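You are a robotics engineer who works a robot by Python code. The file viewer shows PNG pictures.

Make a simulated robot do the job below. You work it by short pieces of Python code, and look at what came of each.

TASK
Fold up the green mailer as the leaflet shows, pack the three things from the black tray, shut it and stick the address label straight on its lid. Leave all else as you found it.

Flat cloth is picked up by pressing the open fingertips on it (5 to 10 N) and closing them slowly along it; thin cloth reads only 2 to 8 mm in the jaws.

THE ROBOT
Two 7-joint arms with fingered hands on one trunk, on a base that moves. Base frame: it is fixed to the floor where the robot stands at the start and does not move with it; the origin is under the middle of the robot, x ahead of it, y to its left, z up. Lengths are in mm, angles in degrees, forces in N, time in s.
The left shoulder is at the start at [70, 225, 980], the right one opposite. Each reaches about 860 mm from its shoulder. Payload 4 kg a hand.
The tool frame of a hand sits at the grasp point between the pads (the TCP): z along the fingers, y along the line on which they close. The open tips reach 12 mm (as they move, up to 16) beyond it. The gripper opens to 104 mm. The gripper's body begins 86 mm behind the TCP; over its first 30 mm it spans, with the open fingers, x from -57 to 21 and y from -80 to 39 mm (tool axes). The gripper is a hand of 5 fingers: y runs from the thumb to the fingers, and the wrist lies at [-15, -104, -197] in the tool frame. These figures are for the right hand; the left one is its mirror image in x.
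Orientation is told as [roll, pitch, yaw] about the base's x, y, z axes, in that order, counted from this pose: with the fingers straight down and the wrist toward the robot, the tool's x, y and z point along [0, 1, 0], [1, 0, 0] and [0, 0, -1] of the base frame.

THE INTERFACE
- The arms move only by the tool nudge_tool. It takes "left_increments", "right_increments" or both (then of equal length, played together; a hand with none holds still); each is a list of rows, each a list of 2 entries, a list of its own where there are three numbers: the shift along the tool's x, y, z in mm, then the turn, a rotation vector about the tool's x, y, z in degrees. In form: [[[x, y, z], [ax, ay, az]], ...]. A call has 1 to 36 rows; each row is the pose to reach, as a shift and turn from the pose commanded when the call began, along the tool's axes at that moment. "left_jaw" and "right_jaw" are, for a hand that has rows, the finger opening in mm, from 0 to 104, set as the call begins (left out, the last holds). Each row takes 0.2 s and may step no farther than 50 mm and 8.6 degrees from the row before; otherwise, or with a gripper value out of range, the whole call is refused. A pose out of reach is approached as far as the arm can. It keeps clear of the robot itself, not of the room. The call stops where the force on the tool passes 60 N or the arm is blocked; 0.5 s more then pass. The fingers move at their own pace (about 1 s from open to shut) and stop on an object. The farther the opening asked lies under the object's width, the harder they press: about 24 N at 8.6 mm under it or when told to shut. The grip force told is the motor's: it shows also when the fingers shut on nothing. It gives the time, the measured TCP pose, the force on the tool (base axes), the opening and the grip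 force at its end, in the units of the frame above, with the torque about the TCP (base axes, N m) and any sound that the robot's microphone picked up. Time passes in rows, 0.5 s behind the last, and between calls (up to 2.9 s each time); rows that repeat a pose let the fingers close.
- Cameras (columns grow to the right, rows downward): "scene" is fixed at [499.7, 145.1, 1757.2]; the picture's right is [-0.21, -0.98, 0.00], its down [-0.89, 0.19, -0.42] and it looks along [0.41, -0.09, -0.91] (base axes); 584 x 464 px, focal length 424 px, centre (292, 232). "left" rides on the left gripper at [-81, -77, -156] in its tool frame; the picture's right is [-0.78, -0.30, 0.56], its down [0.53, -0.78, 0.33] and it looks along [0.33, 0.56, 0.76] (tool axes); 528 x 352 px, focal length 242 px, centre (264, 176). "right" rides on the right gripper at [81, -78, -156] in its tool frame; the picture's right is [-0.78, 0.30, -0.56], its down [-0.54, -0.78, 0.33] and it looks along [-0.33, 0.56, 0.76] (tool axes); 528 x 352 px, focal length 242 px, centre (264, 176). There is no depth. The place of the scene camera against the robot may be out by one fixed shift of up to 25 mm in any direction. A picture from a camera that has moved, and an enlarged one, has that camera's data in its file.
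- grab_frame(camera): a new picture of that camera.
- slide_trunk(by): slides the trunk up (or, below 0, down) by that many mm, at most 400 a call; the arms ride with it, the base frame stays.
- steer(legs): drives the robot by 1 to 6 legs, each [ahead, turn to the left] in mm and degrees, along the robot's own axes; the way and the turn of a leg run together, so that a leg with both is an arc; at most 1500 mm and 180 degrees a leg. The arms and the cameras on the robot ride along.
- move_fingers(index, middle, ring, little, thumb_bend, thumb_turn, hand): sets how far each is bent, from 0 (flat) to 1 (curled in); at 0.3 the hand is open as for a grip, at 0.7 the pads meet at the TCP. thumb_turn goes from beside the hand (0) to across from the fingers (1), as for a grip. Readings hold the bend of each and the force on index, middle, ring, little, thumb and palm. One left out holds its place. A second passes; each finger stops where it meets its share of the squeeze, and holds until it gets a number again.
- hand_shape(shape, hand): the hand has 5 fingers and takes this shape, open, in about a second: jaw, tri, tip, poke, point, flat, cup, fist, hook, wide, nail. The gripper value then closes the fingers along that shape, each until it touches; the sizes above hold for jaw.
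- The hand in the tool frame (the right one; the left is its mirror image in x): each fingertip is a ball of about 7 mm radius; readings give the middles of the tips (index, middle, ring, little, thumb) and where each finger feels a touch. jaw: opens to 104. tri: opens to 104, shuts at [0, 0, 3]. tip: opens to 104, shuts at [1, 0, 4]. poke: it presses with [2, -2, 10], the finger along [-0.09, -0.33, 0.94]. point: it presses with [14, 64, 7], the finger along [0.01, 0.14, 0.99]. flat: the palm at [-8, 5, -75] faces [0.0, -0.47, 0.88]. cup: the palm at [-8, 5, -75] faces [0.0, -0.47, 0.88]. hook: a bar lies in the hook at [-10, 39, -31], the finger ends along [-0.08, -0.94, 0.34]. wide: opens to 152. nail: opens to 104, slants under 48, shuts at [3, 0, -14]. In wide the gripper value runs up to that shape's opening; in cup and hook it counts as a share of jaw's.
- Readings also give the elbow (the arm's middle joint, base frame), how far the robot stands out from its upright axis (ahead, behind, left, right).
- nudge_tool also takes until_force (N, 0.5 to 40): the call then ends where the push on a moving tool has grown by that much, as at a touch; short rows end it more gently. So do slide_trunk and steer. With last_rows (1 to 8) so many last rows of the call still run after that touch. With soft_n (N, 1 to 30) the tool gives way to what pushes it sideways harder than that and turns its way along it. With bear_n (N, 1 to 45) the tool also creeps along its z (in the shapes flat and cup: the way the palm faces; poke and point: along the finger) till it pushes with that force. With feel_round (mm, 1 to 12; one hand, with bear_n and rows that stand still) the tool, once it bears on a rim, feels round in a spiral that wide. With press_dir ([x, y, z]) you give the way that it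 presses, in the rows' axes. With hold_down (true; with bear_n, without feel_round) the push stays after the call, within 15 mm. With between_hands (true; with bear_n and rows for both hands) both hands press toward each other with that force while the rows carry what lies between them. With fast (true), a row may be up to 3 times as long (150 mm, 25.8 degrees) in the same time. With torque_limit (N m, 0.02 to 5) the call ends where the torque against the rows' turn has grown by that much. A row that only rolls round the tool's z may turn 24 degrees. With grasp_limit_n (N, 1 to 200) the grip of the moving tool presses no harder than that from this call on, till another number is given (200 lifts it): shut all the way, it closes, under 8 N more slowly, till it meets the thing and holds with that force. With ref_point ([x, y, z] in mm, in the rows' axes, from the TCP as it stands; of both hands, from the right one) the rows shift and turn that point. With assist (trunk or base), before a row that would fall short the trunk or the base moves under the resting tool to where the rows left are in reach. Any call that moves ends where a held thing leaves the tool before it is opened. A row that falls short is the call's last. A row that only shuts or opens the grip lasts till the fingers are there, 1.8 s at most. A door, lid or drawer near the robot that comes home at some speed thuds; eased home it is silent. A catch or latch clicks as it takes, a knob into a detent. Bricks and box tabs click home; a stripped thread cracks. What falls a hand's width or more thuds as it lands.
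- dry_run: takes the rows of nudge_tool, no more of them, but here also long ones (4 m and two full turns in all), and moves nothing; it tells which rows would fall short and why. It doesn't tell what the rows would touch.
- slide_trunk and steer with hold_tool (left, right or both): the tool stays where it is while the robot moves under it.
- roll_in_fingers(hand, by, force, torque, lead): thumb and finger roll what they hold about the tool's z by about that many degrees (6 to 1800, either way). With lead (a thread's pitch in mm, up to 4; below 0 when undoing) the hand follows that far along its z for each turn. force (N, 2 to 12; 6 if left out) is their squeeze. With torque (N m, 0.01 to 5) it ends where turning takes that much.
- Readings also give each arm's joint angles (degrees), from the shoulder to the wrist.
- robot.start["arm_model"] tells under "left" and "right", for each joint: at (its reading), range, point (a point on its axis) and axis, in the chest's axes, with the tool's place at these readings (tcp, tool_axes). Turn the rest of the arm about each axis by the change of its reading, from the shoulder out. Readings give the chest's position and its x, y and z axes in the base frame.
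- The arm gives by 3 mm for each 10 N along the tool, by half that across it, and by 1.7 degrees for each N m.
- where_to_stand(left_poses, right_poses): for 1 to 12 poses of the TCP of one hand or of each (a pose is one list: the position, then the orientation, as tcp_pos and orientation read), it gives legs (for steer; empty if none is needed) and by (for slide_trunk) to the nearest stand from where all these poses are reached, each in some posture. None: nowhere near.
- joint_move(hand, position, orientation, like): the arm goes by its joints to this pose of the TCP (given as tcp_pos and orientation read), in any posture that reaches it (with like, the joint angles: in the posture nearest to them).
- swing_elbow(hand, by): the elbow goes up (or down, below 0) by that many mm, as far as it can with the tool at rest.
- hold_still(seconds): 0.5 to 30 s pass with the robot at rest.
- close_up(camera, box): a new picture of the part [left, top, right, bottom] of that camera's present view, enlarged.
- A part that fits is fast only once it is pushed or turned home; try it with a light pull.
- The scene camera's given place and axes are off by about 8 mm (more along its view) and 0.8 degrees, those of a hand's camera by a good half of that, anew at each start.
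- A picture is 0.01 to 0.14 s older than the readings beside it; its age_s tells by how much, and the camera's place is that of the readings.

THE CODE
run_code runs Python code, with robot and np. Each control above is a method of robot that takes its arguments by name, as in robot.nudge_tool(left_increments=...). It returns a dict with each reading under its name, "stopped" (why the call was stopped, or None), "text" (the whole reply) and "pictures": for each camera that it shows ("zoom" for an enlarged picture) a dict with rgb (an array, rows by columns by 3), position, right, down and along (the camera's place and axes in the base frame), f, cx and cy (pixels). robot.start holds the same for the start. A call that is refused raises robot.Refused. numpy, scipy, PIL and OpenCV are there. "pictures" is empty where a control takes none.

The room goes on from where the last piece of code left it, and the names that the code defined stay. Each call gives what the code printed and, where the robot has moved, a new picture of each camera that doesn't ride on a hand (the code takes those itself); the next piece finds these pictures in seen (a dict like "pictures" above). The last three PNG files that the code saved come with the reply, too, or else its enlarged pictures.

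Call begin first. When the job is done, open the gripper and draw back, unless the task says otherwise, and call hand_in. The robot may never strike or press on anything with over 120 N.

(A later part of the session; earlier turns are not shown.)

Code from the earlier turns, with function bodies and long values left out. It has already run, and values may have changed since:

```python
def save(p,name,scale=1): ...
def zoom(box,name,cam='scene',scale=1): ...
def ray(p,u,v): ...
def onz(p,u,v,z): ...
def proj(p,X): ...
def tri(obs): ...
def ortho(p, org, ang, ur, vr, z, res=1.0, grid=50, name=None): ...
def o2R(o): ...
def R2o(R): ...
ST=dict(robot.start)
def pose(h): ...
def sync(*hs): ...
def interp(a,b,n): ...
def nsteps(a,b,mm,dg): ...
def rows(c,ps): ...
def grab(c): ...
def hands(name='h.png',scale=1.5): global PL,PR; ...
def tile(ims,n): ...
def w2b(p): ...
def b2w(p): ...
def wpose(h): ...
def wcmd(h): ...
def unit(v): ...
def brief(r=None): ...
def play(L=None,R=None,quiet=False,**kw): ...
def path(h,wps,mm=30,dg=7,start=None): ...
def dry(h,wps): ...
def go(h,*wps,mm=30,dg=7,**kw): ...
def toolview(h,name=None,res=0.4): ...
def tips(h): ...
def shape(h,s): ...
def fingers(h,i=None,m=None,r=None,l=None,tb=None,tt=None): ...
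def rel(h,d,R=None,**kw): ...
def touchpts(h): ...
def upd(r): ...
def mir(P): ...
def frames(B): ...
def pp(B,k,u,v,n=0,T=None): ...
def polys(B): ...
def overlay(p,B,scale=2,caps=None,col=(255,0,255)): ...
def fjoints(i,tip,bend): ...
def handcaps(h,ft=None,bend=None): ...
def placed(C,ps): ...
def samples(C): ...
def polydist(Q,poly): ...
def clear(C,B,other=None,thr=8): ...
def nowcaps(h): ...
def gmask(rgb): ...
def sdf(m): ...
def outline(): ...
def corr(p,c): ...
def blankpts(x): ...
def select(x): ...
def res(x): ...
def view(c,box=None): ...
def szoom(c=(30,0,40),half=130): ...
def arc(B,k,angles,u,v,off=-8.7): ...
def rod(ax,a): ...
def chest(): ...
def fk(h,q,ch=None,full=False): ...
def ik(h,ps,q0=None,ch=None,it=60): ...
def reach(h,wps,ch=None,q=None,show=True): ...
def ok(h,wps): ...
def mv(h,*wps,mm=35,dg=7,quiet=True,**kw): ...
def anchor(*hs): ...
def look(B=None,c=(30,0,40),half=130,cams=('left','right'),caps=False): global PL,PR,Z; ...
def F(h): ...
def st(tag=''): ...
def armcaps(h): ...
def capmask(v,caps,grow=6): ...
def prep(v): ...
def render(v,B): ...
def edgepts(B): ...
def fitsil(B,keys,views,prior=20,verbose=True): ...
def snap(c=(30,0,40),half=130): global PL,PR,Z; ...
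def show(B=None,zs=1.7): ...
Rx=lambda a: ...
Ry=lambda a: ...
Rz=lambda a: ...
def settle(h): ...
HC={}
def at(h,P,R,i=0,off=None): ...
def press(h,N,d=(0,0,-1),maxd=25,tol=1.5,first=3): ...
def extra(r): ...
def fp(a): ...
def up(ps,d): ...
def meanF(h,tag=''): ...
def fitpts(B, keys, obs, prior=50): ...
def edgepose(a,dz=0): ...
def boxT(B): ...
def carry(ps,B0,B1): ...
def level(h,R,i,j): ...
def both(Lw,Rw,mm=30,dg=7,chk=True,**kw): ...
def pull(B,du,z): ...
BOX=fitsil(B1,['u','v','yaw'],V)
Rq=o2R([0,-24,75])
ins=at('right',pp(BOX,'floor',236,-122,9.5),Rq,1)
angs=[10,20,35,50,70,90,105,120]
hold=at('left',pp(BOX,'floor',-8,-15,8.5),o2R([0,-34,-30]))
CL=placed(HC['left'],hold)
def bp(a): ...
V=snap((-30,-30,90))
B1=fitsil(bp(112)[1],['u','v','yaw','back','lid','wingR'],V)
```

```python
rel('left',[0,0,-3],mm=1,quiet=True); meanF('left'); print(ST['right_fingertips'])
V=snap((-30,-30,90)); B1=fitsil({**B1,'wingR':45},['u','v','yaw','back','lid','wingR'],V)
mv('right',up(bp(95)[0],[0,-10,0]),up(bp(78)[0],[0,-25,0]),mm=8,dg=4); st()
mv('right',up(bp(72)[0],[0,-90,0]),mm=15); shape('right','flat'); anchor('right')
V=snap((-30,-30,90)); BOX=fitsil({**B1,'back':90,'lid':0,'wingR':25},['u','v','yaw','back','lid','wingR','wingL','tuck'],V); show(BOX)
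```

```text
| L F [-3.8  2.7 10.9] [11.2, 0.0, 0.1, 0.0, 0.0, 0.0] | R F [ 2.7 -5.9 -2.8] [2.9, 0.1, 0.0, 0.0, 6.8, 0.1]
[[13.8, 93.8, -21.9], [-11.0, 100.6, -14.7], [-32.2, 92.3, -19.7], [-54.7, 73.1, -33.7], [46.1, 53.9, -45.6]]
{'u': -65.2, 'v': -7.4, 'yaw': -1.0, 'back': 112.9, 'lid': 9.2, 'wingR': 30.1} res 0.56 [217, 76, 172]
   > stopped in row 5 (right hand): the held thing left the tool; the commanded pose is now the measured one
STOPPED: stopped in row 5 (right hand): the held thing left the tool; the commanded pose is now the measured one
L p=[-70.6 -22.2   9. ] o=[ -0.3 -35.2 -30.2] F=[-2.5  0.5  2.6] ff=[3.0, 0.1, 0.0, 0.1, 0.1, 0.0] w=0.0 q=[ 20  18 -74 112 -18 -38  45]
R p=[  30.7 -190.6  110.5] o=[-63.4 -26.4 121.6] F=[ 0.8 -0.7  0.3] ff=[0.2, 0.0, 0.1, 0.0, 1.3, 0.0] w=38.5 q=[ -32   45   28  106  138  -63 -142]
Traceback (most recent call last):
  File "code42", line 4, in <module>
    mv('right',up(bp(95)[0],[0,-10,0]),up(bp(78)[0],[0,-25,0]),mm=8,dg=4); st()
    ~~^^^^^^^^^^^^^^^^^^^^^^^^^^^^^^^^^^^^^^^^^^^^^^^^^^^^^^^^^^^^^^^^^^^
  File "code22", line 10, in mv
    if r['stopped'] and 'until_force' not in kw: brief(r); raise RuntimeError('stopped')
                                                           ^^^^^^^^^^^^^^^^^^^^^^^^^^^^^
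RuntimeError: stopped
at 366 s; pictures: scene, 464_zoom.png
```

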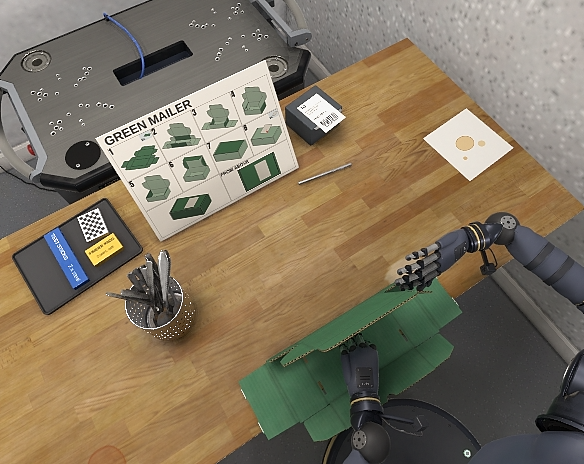

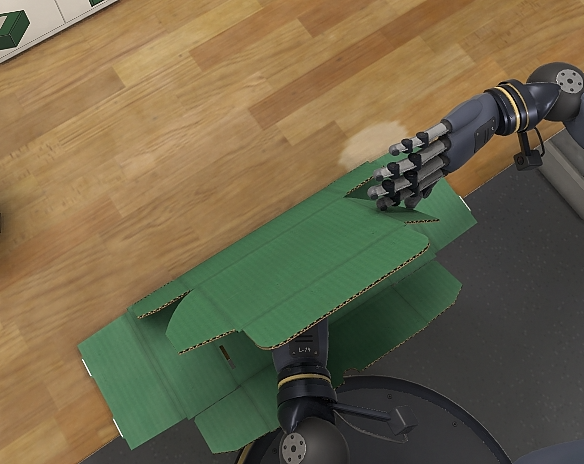

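```python
rel('left',[0,0,-2],mm=1,quiet=True)
go('right',up(bp(78)[0],[0,-25,0]),mm=8,dg=4,quiet=True); st()
mv('right',up(bp(72)[0],[0,-90,0]),mm=15); shape('right','point'); anchor('right')
V=snap((-30,-30,90)); BOX=fitsil({**B1,'back':90,'lid':0,'wingR':20},['u','v','yaw','back','lid','wingR','wingL','tuck'],V); show(BOX)
```

```text
| L F [-2.2 -0.4  6.5] [6.4, 0.0, 0.0, 0.1, 0.0, 0.1] | R F [-0.2 -0.7 -0.3] [0.0, 0.0, 0.0, 0.1, 0.1, 0.1]
{'u': -65.0, 'v': -6.1, 'yaw': -0.9, 'back': 83.6, 'lid': -1.1, 'wingR': 5.6, 'wingL': -0.7, 'tuck': 0.6} res 0.67 [263, 82, 197]
at 371 s; pictures: scene, a.png, b.png
```

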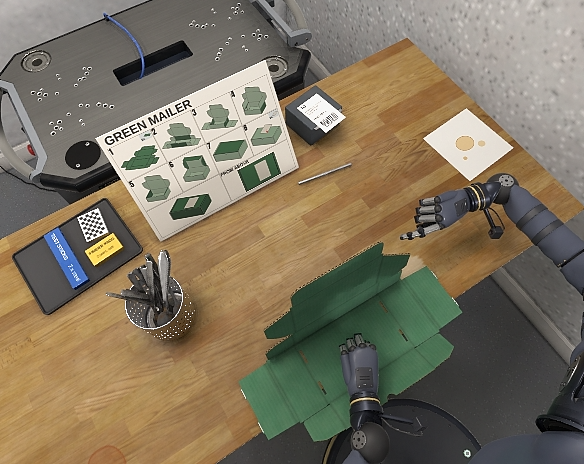

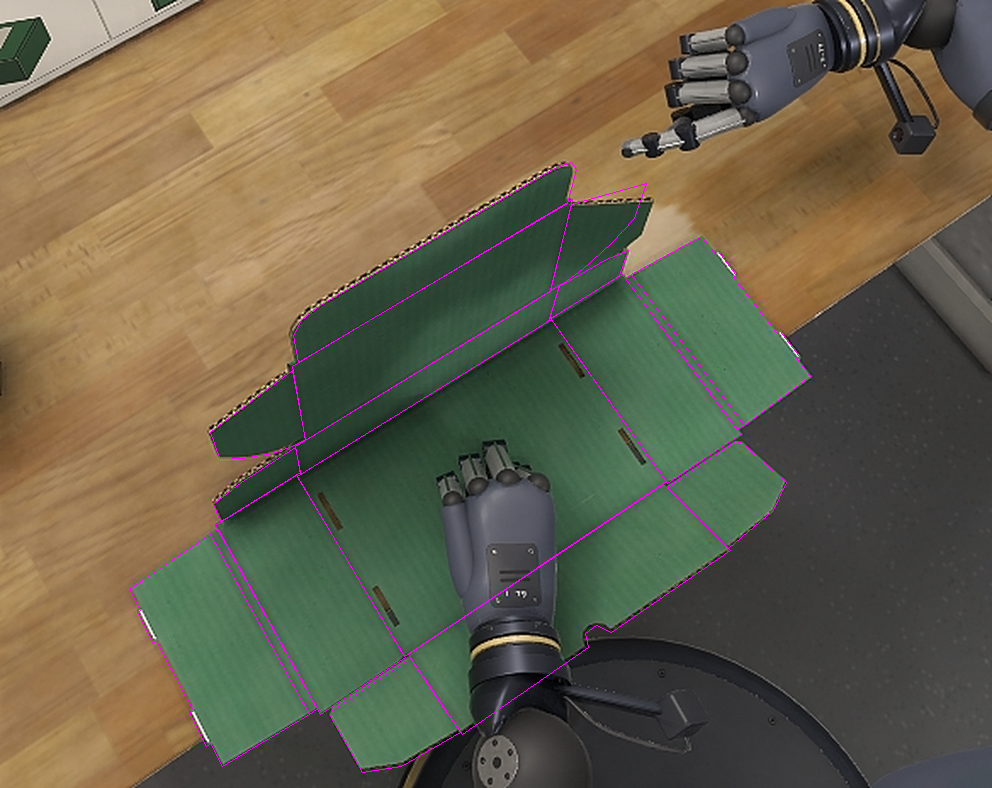

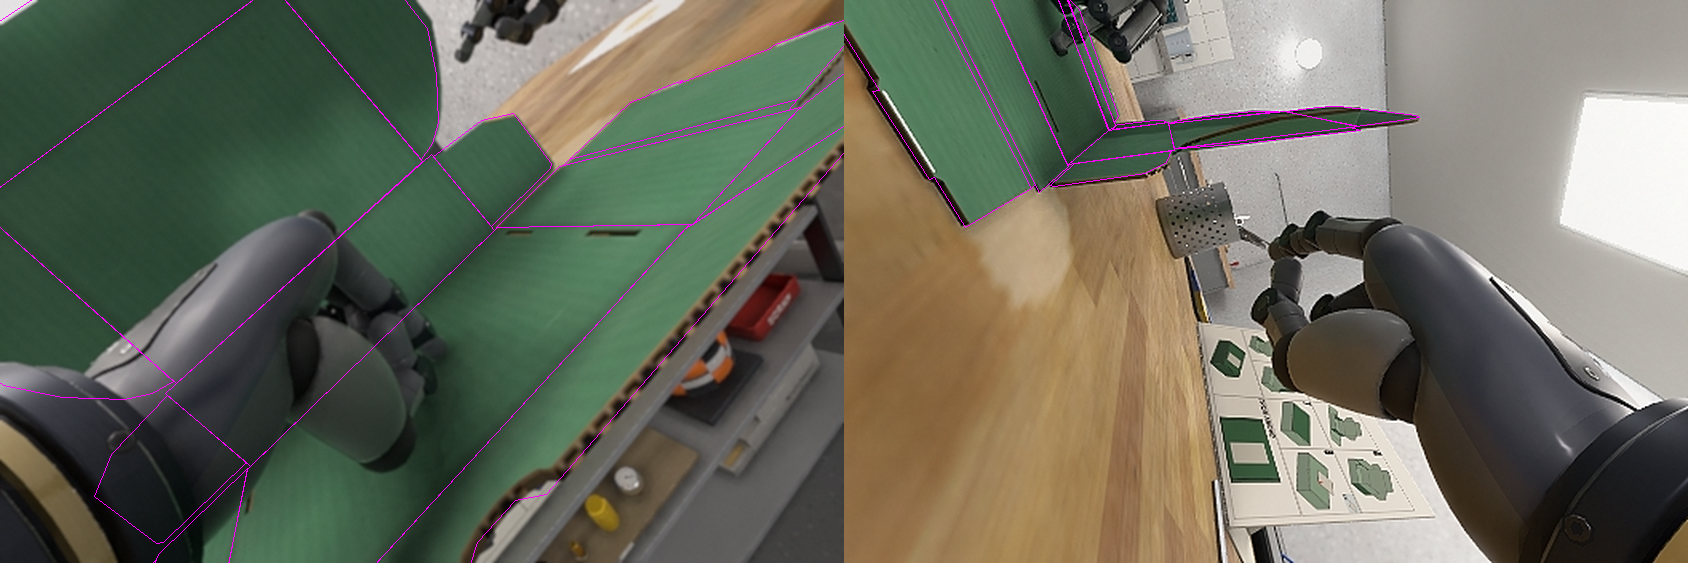

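```python
BOX.update(wingR=18,lid=0,wingL=0,tuck=0)
settle('right'); sync('right'); brief()
CL=nowcaps('left')
def bp(a):
    e=np.interp(a,[84,112],[0,8]); B={**BOX,'back':a,'lid':e}
    return at('right',pp(B,'lid',205,-88,-8.7),Ry(-np.interp(a,[84,120],[0,20]))@o2R([0,-52,115]),0),B
for a in (84,100,110,120):
    q,B=bp(a); print(a,clear(placed(HC['right'],q),B,CL,thr=12),clear(CL,B))
wp=[up(bp(84)[0],[30,-60,0]),up(bp(84)[0],[15,0,0])]+[bp(a)[0] for a in (84,100,120)]
reach('right',wp); print(ok('right',wp))
```

```text
L p=[-72.1 -21.3   7.9] o=[ -0.2 -35.5 -30.1] F=[-1.2  0.5  7.2] ff=[6.5, 0.1, 0.0, 0.1, 0.0, 0.0] w=0.0 q=[ 20  18 -74 112 -19 -38  45]
R p=[  98.3 -269.3   84.3] o=[-48.9 -34.7 113.1] F=[0.2 0.7 0.5] ff=[0.0, 0.1, 0.0, 0.0, 0.0, 0.0] w=96.0 q=[ -16   53   21   79  141  -77 -133]
84 [('lid', 'idx3', 0.2), ('wingR', 'idx2', 5.8)] [('floor', 'idx3', -4.1), ('table', 'idx3', -1.1)]
100 [('lid', 'idx3', 0.2), ('wingR', 'idx2', 7.6)] [('floor', 'idx3', -4.1), ('table', 'idx3', -1.1)]
110 [('lid', 'idx3', 0.2), ('wingR', 'idx2', 8.5)] [('floor', 'idx3', -4.1), ('table', 'idx3', -1.1)]
120 [('lid', 'idx3', 0.2), ('wingR', 'idx2', 9.1)] [('floor', 'idx3', -4.1), ('table', 'idx3', -1.1)]
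r [  41   50  -40   41  146 -112 -108] err 0.0 margin 3(j6) elbow [-100. -366.  215.]
r [  32   46  -25   55  139 -104 -100] err 0.0 margin 11(j6) elbow [-121. -360.  181.]
r [  27   47  -21   61  138 -102  -98] err 0.0 margin 13(j6) elbow [-137. -369.  173.]
r [  15   48  -10   77  134  -97 -100] err 0.0 margin 18(j6) elbow [-176. -394.  162.]
r [   2   49    0   91  129  -92 -106] err 0.0 margin 23(j6) elbow [-222. -414.  154.]
True
at 372 s; pictures: scene
```

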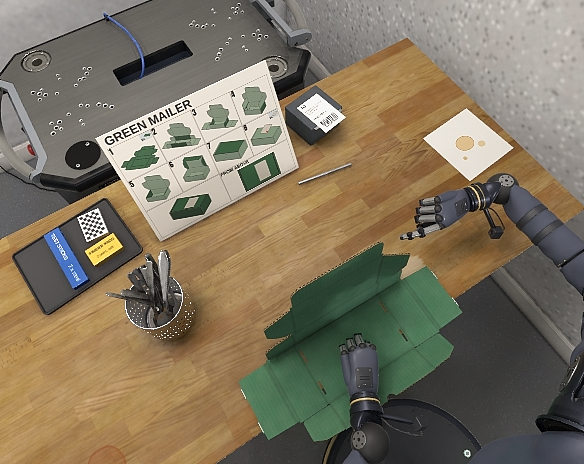

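```python
r=upd(robot.hold_still(seconds=0.5)); print(tips('left')[0],ST['left_fingertips'][0],r.get('left_touch')); p,R=wpose('left'); print(p+R@np.array(r['left_touch'][0]))
for k in range(3):
    rel('left',[0,0,2],mm=1,quiet=True); r=upd(robot.hold_still(seconds=0.5)); p,R=wpose('left'); t=r.get('left_touch'); print(tips('left')[0],F('left'),ST['left_finger forces'][0],None if not t or not t[0] else p+R@np.array(t[0]))
```

```text
[-68.83 -25.25   5.95] [-1.7, 2.8, 4.4] [[-1.7, -0.2, 8.2], None, None, None, None]
[-69.04 -25.14   1.11]
[-67.92 -24.74   7.12] [-0.49  0.69  3.59] 3.4 [-68.37 -24.84   2.23]
[-68.94 -25.83   7.91] [ 0.21 -0.04  0.3 ] 0.5 [-69.23 -25.78   2.22]
[-70.85 -24.55   9.51] [-0.24 -0.06 -0.1 ] 0.1 None
at 376 s; pictures: scene
```

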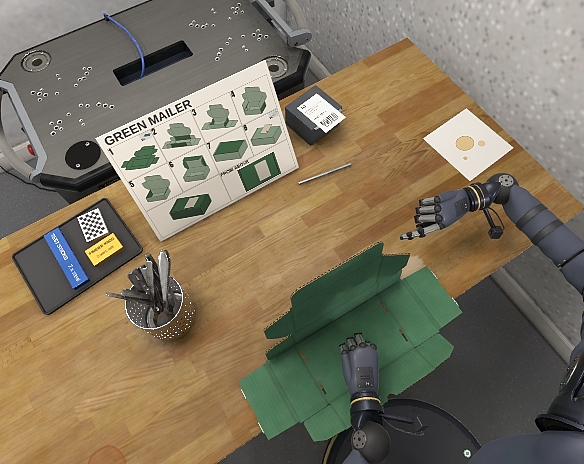

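```python
sync('left'); press('left',17,first=6)
mv('right',*wp[:2]); anchor('right')
mv('right',bp(84)[0],bp(95)[0],bp(106)[0],bp(117)[0],mm=7,dg=4); meanF('right'); print(tips('right')[0]-pp(bp(117)[1],'lid',205,-88,-8.7))
V=snap((-30,-30,90)); B1=fitsil(bp(117)[1],['u','v','yaw','back','lid'],V); show(B1)
```

```text
press left 15.4 [17.2, 0.1, 0.0, 0.0, 0.0, 0.1]
 | L F [ 1.5  0.4 16.8] [16.3, 0.1, 0.0, 0.0, 0.1, 0.0] | R F [ 1.1 -0.2  0.4] [1.1, 0.0, 0.0, 0.1, 0.0, 0.0]
[0.18 1.96 0.27]
{'u': -64.6, 'v': -7.0, 'yaw': -0.9, 'back': 119.9, 'lid': 2.0} res 0.43 [212, 76, 255]
at 394 s; pictures: scene, a.png, b.png
```

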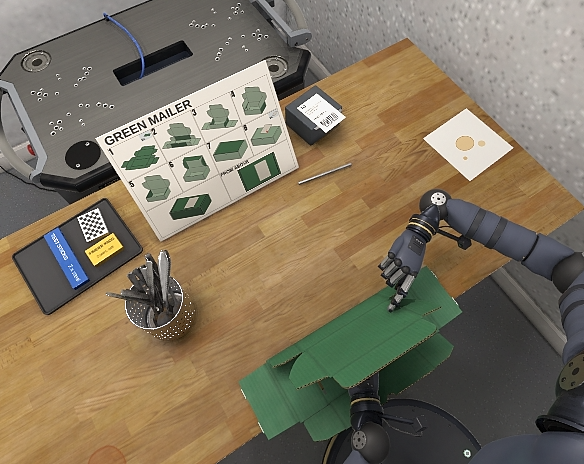

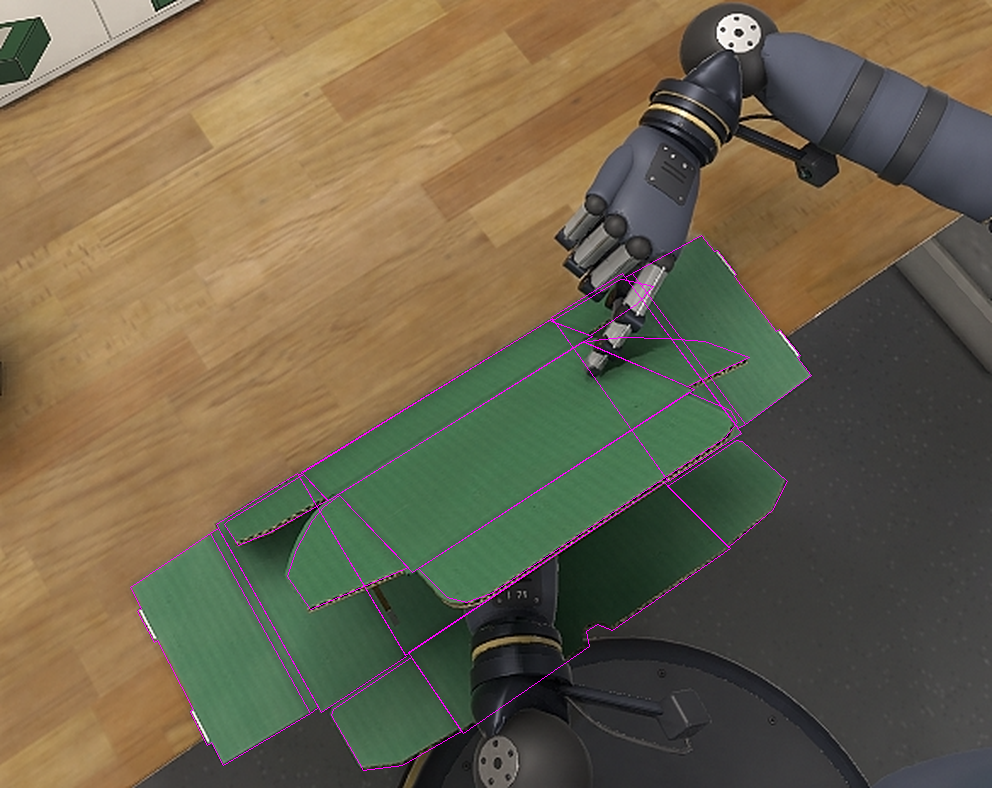

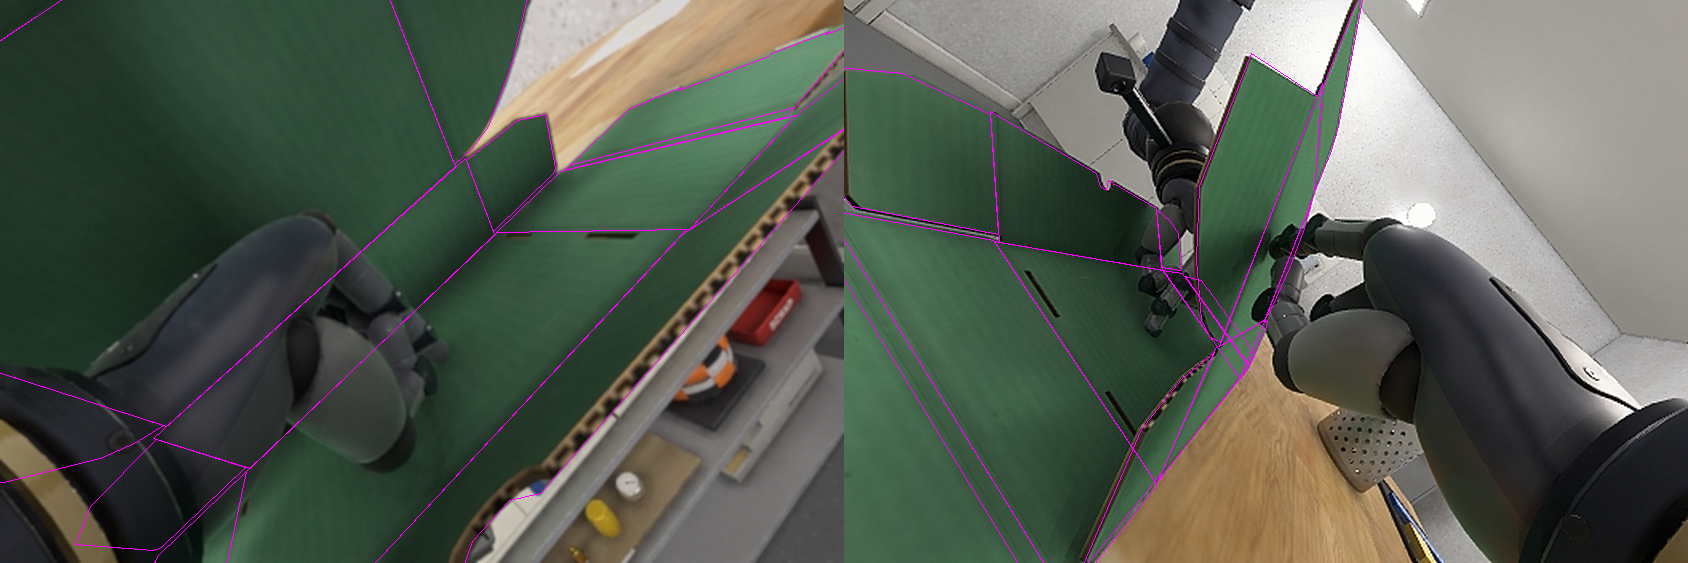

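```python
mv('right',bp(106)[0],bp(95)[0],bp(84)[0],up(bp(84)[0],[15,-10,0]),up(bp(84)[0],[25,-110,0]),mm=9,dg=4); anchor('right')
V=snap((-30,-30,90)); BOX=fitsil({**B1,'back':90,'lid':0},['u','v','yaw','back','lid','wingR','front'],V); show(BOX); brief()
```

```text
DRY right right hand would fall short: row 5 (row 5: joint 5, 6 at its end (1 is at the shoulder); short by 10.0 mm and 0.0 degrees; the last pose is in reach with the trunk moved by -100.0 mm; with assist the robot looks for a place from which the rows are in reach)
Traceback (most recent call last):
  File "code47", line 2, in <module>
    mv('right',bp(106)[0],bp(95)[0],bp(84)[0],up(bp(84)[0],[15,-10,0]),up(bp(84)[0],[25,-110,0]),mm=9,dg=4); anchor('right')
    ~~^^^^^^^^^^^^^^^^^^^^^^^^^^^^^^^^^^^^^^^^^^^^^^^^^^^^^^^^^^^^^^^^^^^^^^^^^^^^^^^^^^^^^^^^^^^^^^^^^^^^^
  File "code22", line 8, in mv
    if not ok(h,wps): raise RuntimeError('not reachable')
                      ^^^^^^^^^^^^^^^^^^^^^^^^^^^^^^^^^^^
RuntimeError: not reachable
at 394 s; pictures: scene
```

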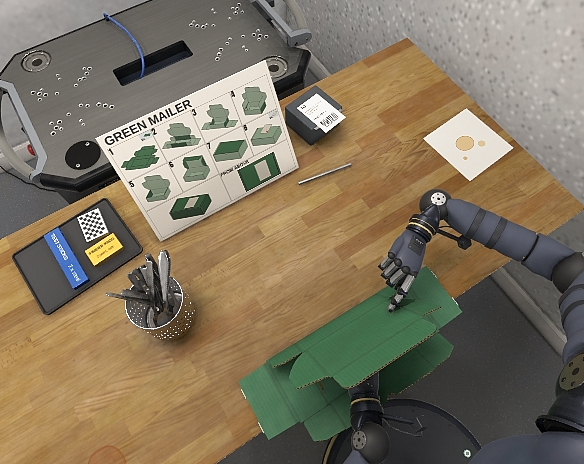

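```python
ret=at('right',[40,-230,140],o2R([0,-35,80]))
mv('right',bp(106)[0],bp(95)[0],bp(84)[0],up(bp(84)[0],[12,-10,0]),ret,mm=12,dg=4); anchor('right')
V=snap((-30,-30,90)); BOX=fitsil({**B1,'back':90,'lid':0},['u','v','yaw','back','lid','wingR','front'],V); show(BOX); brief()
```

```text
{'u': -65.1, 'v': -6.2, 'yaw': -0.9, 'back': 88.4, 'lid': 3.4, 'wingR': 20.6, 'front': 32.3} res 0.56 [226, 84, 194]
L p=[-73.  -23.5   7.3] o=[ -0.3 -35.9 -30.3] F=[-3.8  1.9 15. ] ff=[15.1, 0.0, 0.1, 0.0, 0.0, 0.0] w=0.0 q=[ 19  18 -73 112 -19 -37  45]
R p=[  45.8 -283.1  104.9] o=[ -0.4 -35.   80.3] F=[ 0.5  0.3 -0.5] ff=[0.0, 0.1, 0.0, 0.0, 0.0, 0.1] w=0.3 q=[-28  60  30  88 136 -76 -88]
at 400 s; pictures: scene, a.png, b.png
```

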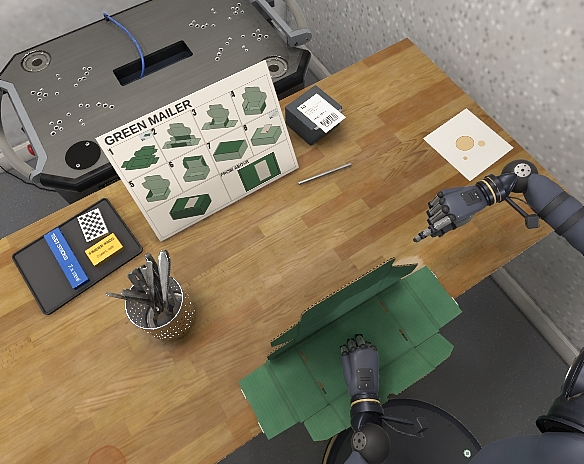

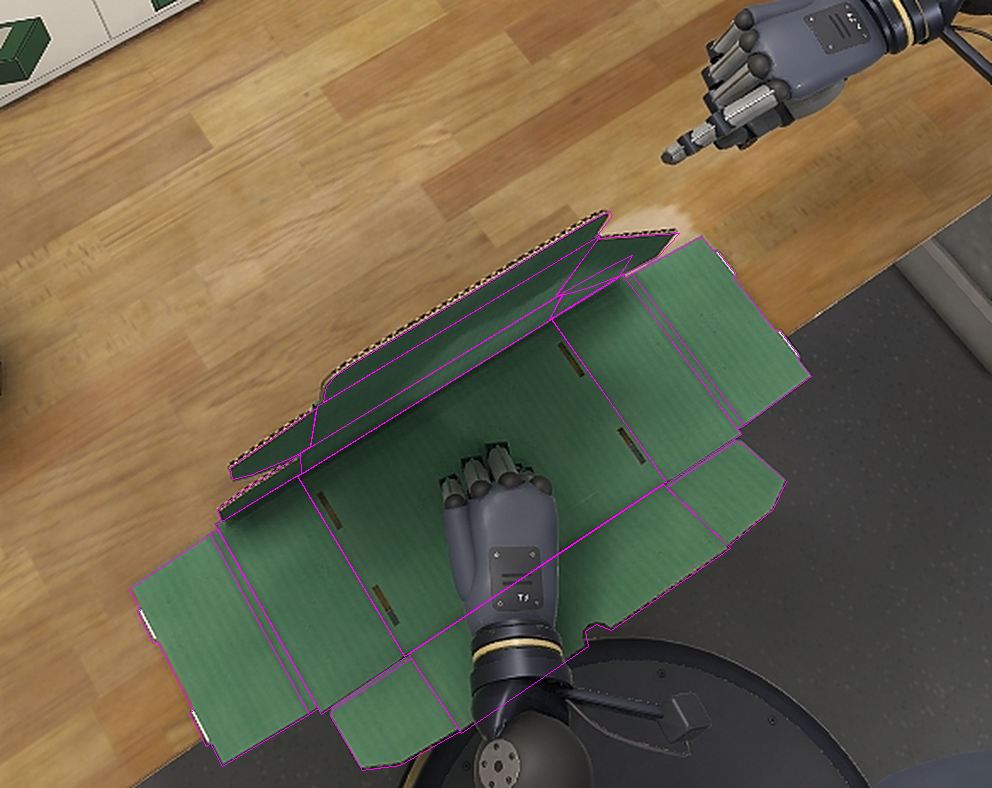

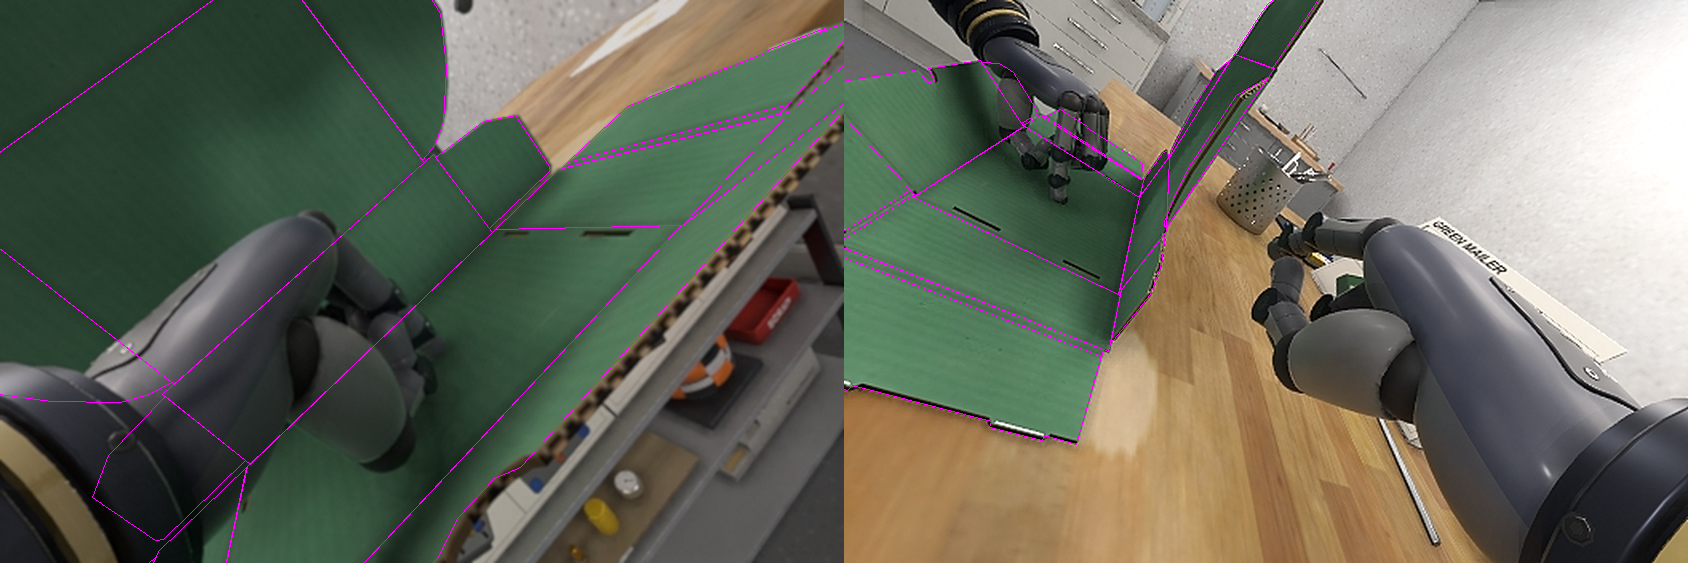

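```python
BOX.update(back=89,lid=2.5,wingR=20)
rel('left',[0,0,12],mm=3,quiet=True); mv('left',(np.array([-110,110,150.]),o2R([0,-22,-55])))
r=upd(robot.steer(legs=[[0,-21.5],[-120,0]])); r=upd(robot.slide_trunk(by=60)); anchor(); brief(r); print(chest()[0],ST['robot x, y, heading'])
V=snap((-30,-30,90)); BOX=fitsil(BOX,['u','v','yaw','front'],V)
hold=at('left',pp(BOX,'floor',2,10,7.5),o2R([0,-24,-85])); CL=placed(HC['left'],hold)
def fp(a): 
    B={**BOX,'front':a}; return at('right',pp(B,'front',-130,-45,-8.2),o2R([0,np.interp(a,[30,120],[-68,-30]),35]),0),B
for a in (32,50,70,90,105,120):
    q,B=fp(a); print(a,clear(placed(HC['right'],q),B,CL,thr=12),clear(CL,B,thr=15))
wp=[(np.array([-230,-260,60.]),o2R([0,-40,45])),up(fp(32)[0],[-25,-10,-15])]+[fp(a)[0] for a in (32,70,120)]
reach('right',wp); print(ok('right',wp)); reach('left',[hold]); show(BOX)
```

```text
L p=[-213.9  -31.3  210. ] o=[  0.  -22.1 -76.7] F=[ 1.1  0.2 -0.1] ff=[0.1, 0.0, 0.0, 0.0, 0.0, 0.0] w=0.0 q=[ 74  47 -89 130  62 -30  14]
R p=[-214.1 -453.3  161.9] o=[ -0.1 -35.   58.4] F=[0.  0.  0.2] ff=[0.0, 0.0, 0.0, 0.1, 0.0, 0.0] w=0.3 q=[-28  60  30  87 136 -76 -88]
[-598.33   -4.78  431.5 ] [139.6, -206.7, 18.5]
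{'u': -64.2, 'v': -6.4, 'yaw': -0.9, 'front': 33.0} res 0.59 [234, 58, 287]
32 [('front', 'idx3', -0.3)] [('floor', 'idx3', -1.0), ('lid', 'palm', 13.0), ('table', 'idx3', 2.0)]
50 [('front', 'idx3', -0.3)] [('floor', 'idx3', -1.0), ('lid', 'palm', 13.0), ('table', 'idx3', 2.0)]
70 [('front', 'idx3', -0.3)] [('floor', 'idx3', -1.0), ('lid', 'palm', 13.0), ('table', 'idx3', 2.0)]
90 [('front', 'idx3', -0.3)] [('floor', 'idx3', -1.0), ('lid', 'palm', 13.0), ('table', 'idx3', 2.0)]
105 [('front', 'idx3', -0.3)] [('floor', 'idx3', -1.0), ('lid', 'palm', 13.0), ('table', 'idx3', 2.0)]
120 [('front', 'idx3', -0.3)] [('floor', 'idx3', -1.0), ('lid', 'palm', 13.0), ('table', 'idx3', 2.0)]
r [-29  19  22 114 100 -59 -79] err 0.0 margin 30(j4) elbow [-667. -342.  151.]
r [ -23   -9    9   80  125  -65 -140] err 0.0 margin 14(j2) elbow [-642. -183.  123.]
r [ -21   -8    7   82  125  -60 -138] err 0.0 margin 15(j2) elbow [-632. -184.  120.]
r [ -26    3   -5  105  106  -32 -109] err 0.0 margin 26(j2) elbow [-659. -245.  127.]
r [-15  14 -14 116  37 -35 -30] err 0.0 margin 28(j4) elbow [-596. -307.  116.]
True
l [ 38  24 -51  71 102 -53 -75] err 0.0 margin 47(j2) elbow [-322.  337.  198.]
at 407 s; pictures: scene, a.png, b.png
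```

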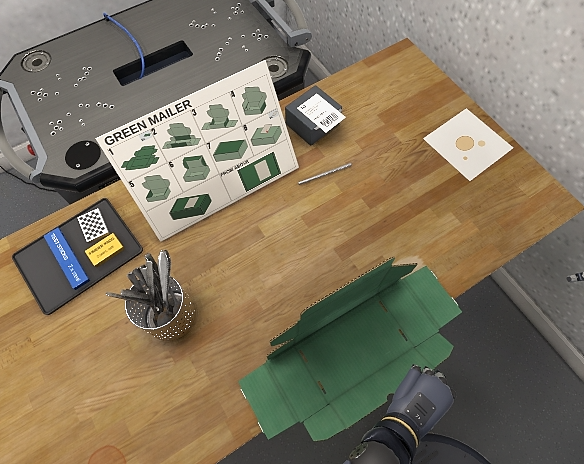

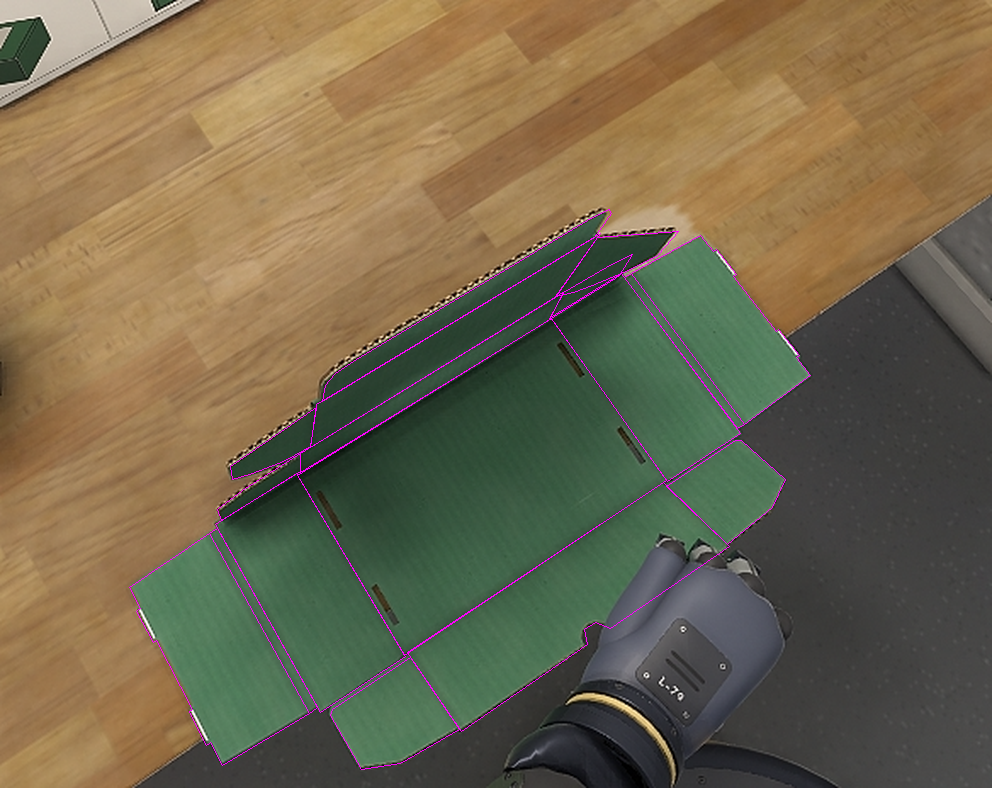

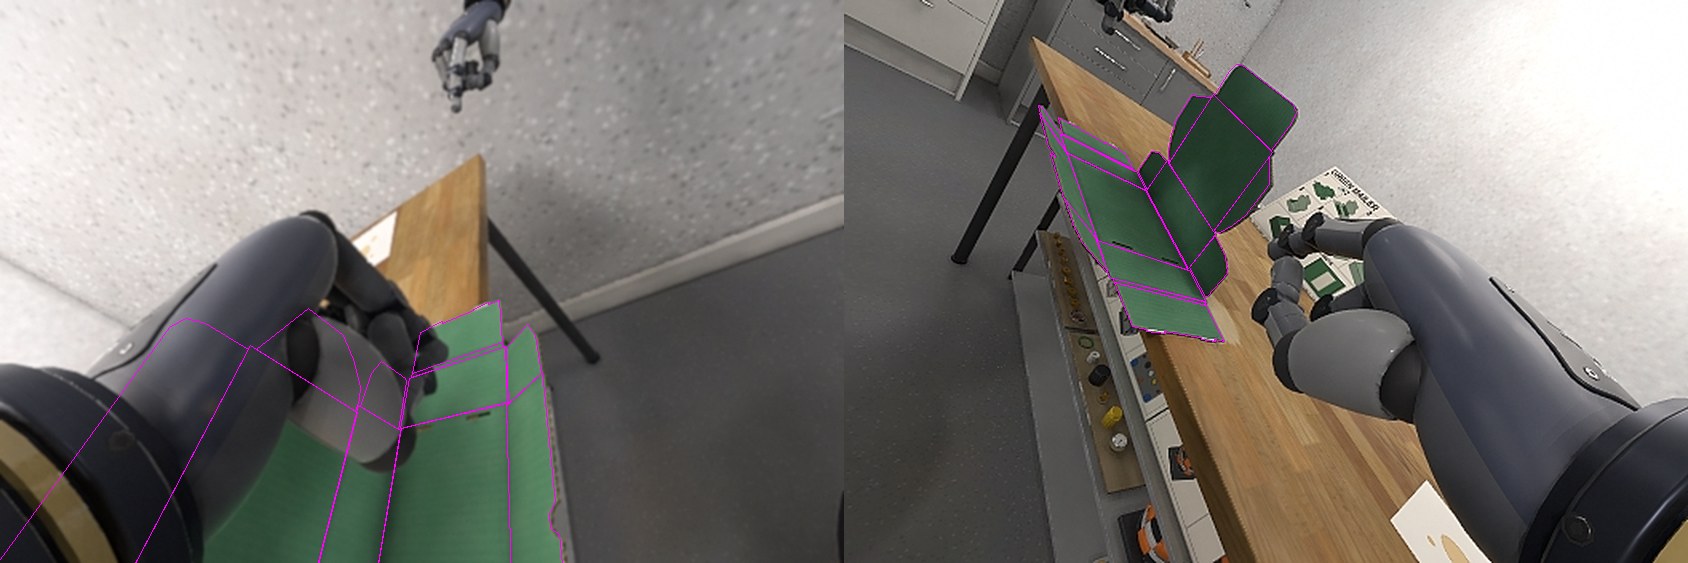

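```python
mv('left',up(hold,[-15,0,130]),up(hold,[0,0,14])); anchor('left'); press('left',19,first=6)
mv('right',*wp[:2]); anchor('right')
for a in (32,45,60,75,90,105,117):
    mv('right',fp(a)[0],mm=6,dg=4)
    if a in(60,90,117): meanF('right',a); print(tips('right')[0]-pp(fp(a)[1],'front',-130,-45,-8.2))
V=snap((-60,-30,60),110); B1=fitsil(fp(117)[1],['u','v','yaw'],V); show(B1); brief()
```

```text
press left 17.5 [19.6, 0.0, 0.0, 0.0, 0.0, 0.1]
60 | L F [-1.6  6.  18.9] [18.8, 0.1, 0.0, 0.1, 0.1, 0.0] | R F [-1.8 -0.1 -2.1] [2.7, 0.1, 0.0, 0.0, 0.0, 0.0]
[ 2.02  1.62 -4.84]
90 | L F [ 1.3  1.7 17.4] [17.7, 0.0, 0.0, 0.0, 0.0, 0.0] | R F [-3.7  0.9 -1.2] [3.6, 0.0, 0.1, 0.0, 0.0, 0.0]
[ 1.8  -0.24 -3.26]
117 | L F [ 1.8  0.1 17.6] [17.7, 0.0, 0.0, 0.0, 0.0, 0.0] | R F [-3.6  0.1  0.5] [3.5, 0.0, 0.1, 0.0, 0.0, 0.1]
[ 0.86  0.43 -1.78]
{'u': -63.7, 'v': -8.8, 'yaw': -0.3} res 0.75 [208, 166, 177]
L p=[-59.7   0.8   8.8] o=[  0.3 -25.  -84.8] F=[ 1.2  0.  17.5] ff=[17.7, 0.0, 0.0, 0.0, 0.0, 0.0] w=0.0 q=[ 49  29 -74  69 126 -42 -84]
R p=[-156.1  -92.3   19.6] o=[  0.  -31.6  35.2] F=[-4.2 -0.4  1.8] ff=[3.5, 0.0, 0.1, 0.0, 0.0, 0.1] w=96.0 q=[  15   48  -62  115  152   25 -109]
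at 437 s; pictures: scene, a.png, b.png
```

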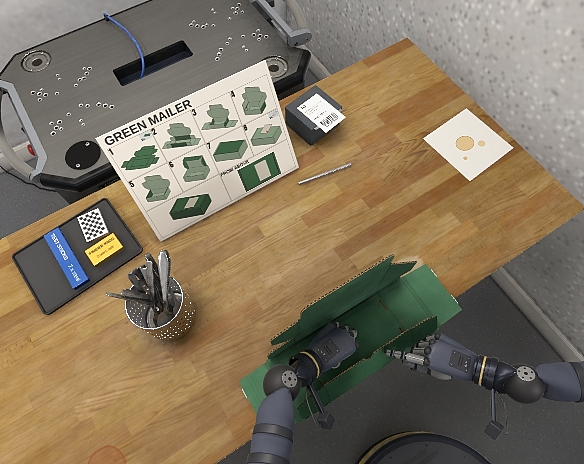

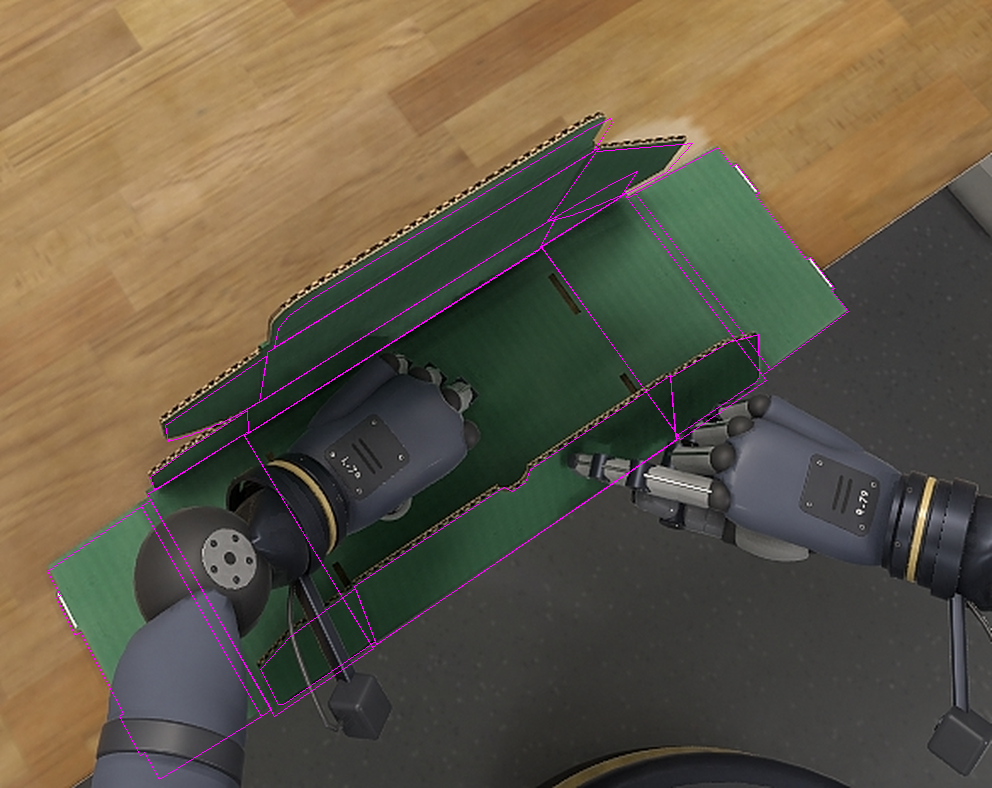

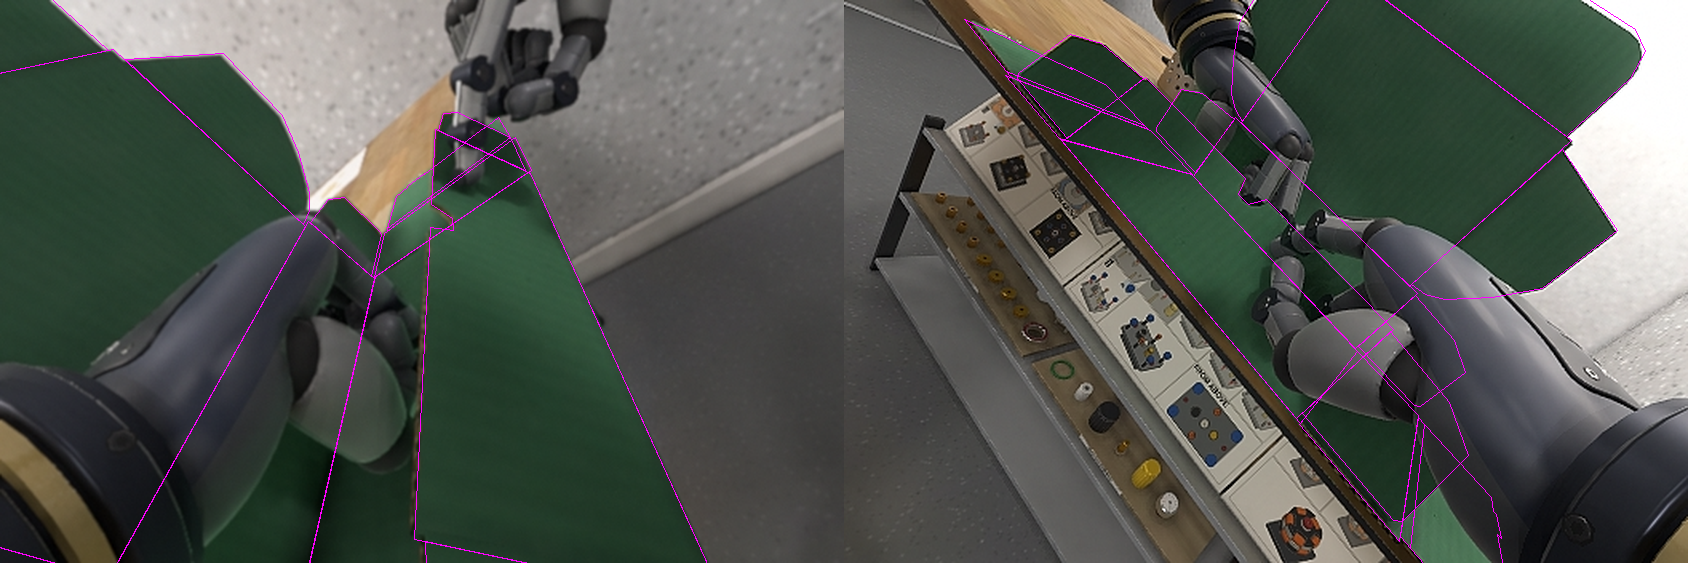

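```python
mv('right',fp(122)[0],mm=3); meanF('right')
mv('right',fp(105)[0],fp(90)[0],up(fp(85)[0],[-25,-20,5]),up(fp(85)[0],[-40,-150,40]),mm=10,dg=4); anchor('right')
V=snap((-60,-30,60),110); BOX=fitsil({**B1,'front':91},['u','v','yaw','front','back','lid'],V); show(BOX); brief()
```

```text
| L F [ 2.   0.  17.6] [17.5, 0.0, 0.0, 0.1, 0.1, 0.0] | R F [-3.   0.   1.6] [3.4, 0.1, 0.1, 0.0, 0.0, 0.0]
{'u': -64.3, 'v': -7.3, 'yaw': -0.4, 'front': 89.6, 'back': 88.0, 'lid': 2.8} res 0.52 [291, 190, 263]
L p=[-59.2   1.7   9.5] o=[  0.2 -25.  -84.8] F=[ 1.3  1.3 18.3] ff=[18.0, 0.0, 0.0, 0.1, 0.1, 0.0] w=0.0 q=[ 50  29 -74  69 126 -42 -84]
R p=[-218.1 -237.    48.7] o=[  0.5 -44.9  34.6] F=[-0.5  0.2 -0.2] ff=[0.0, 0.0, 0.0, 0.1, 0.0, 0.0] w=96.3 q=[-35  30   6 115 121 -28 -96]
at 444 s; pictures: scene, a.png, b.png
```

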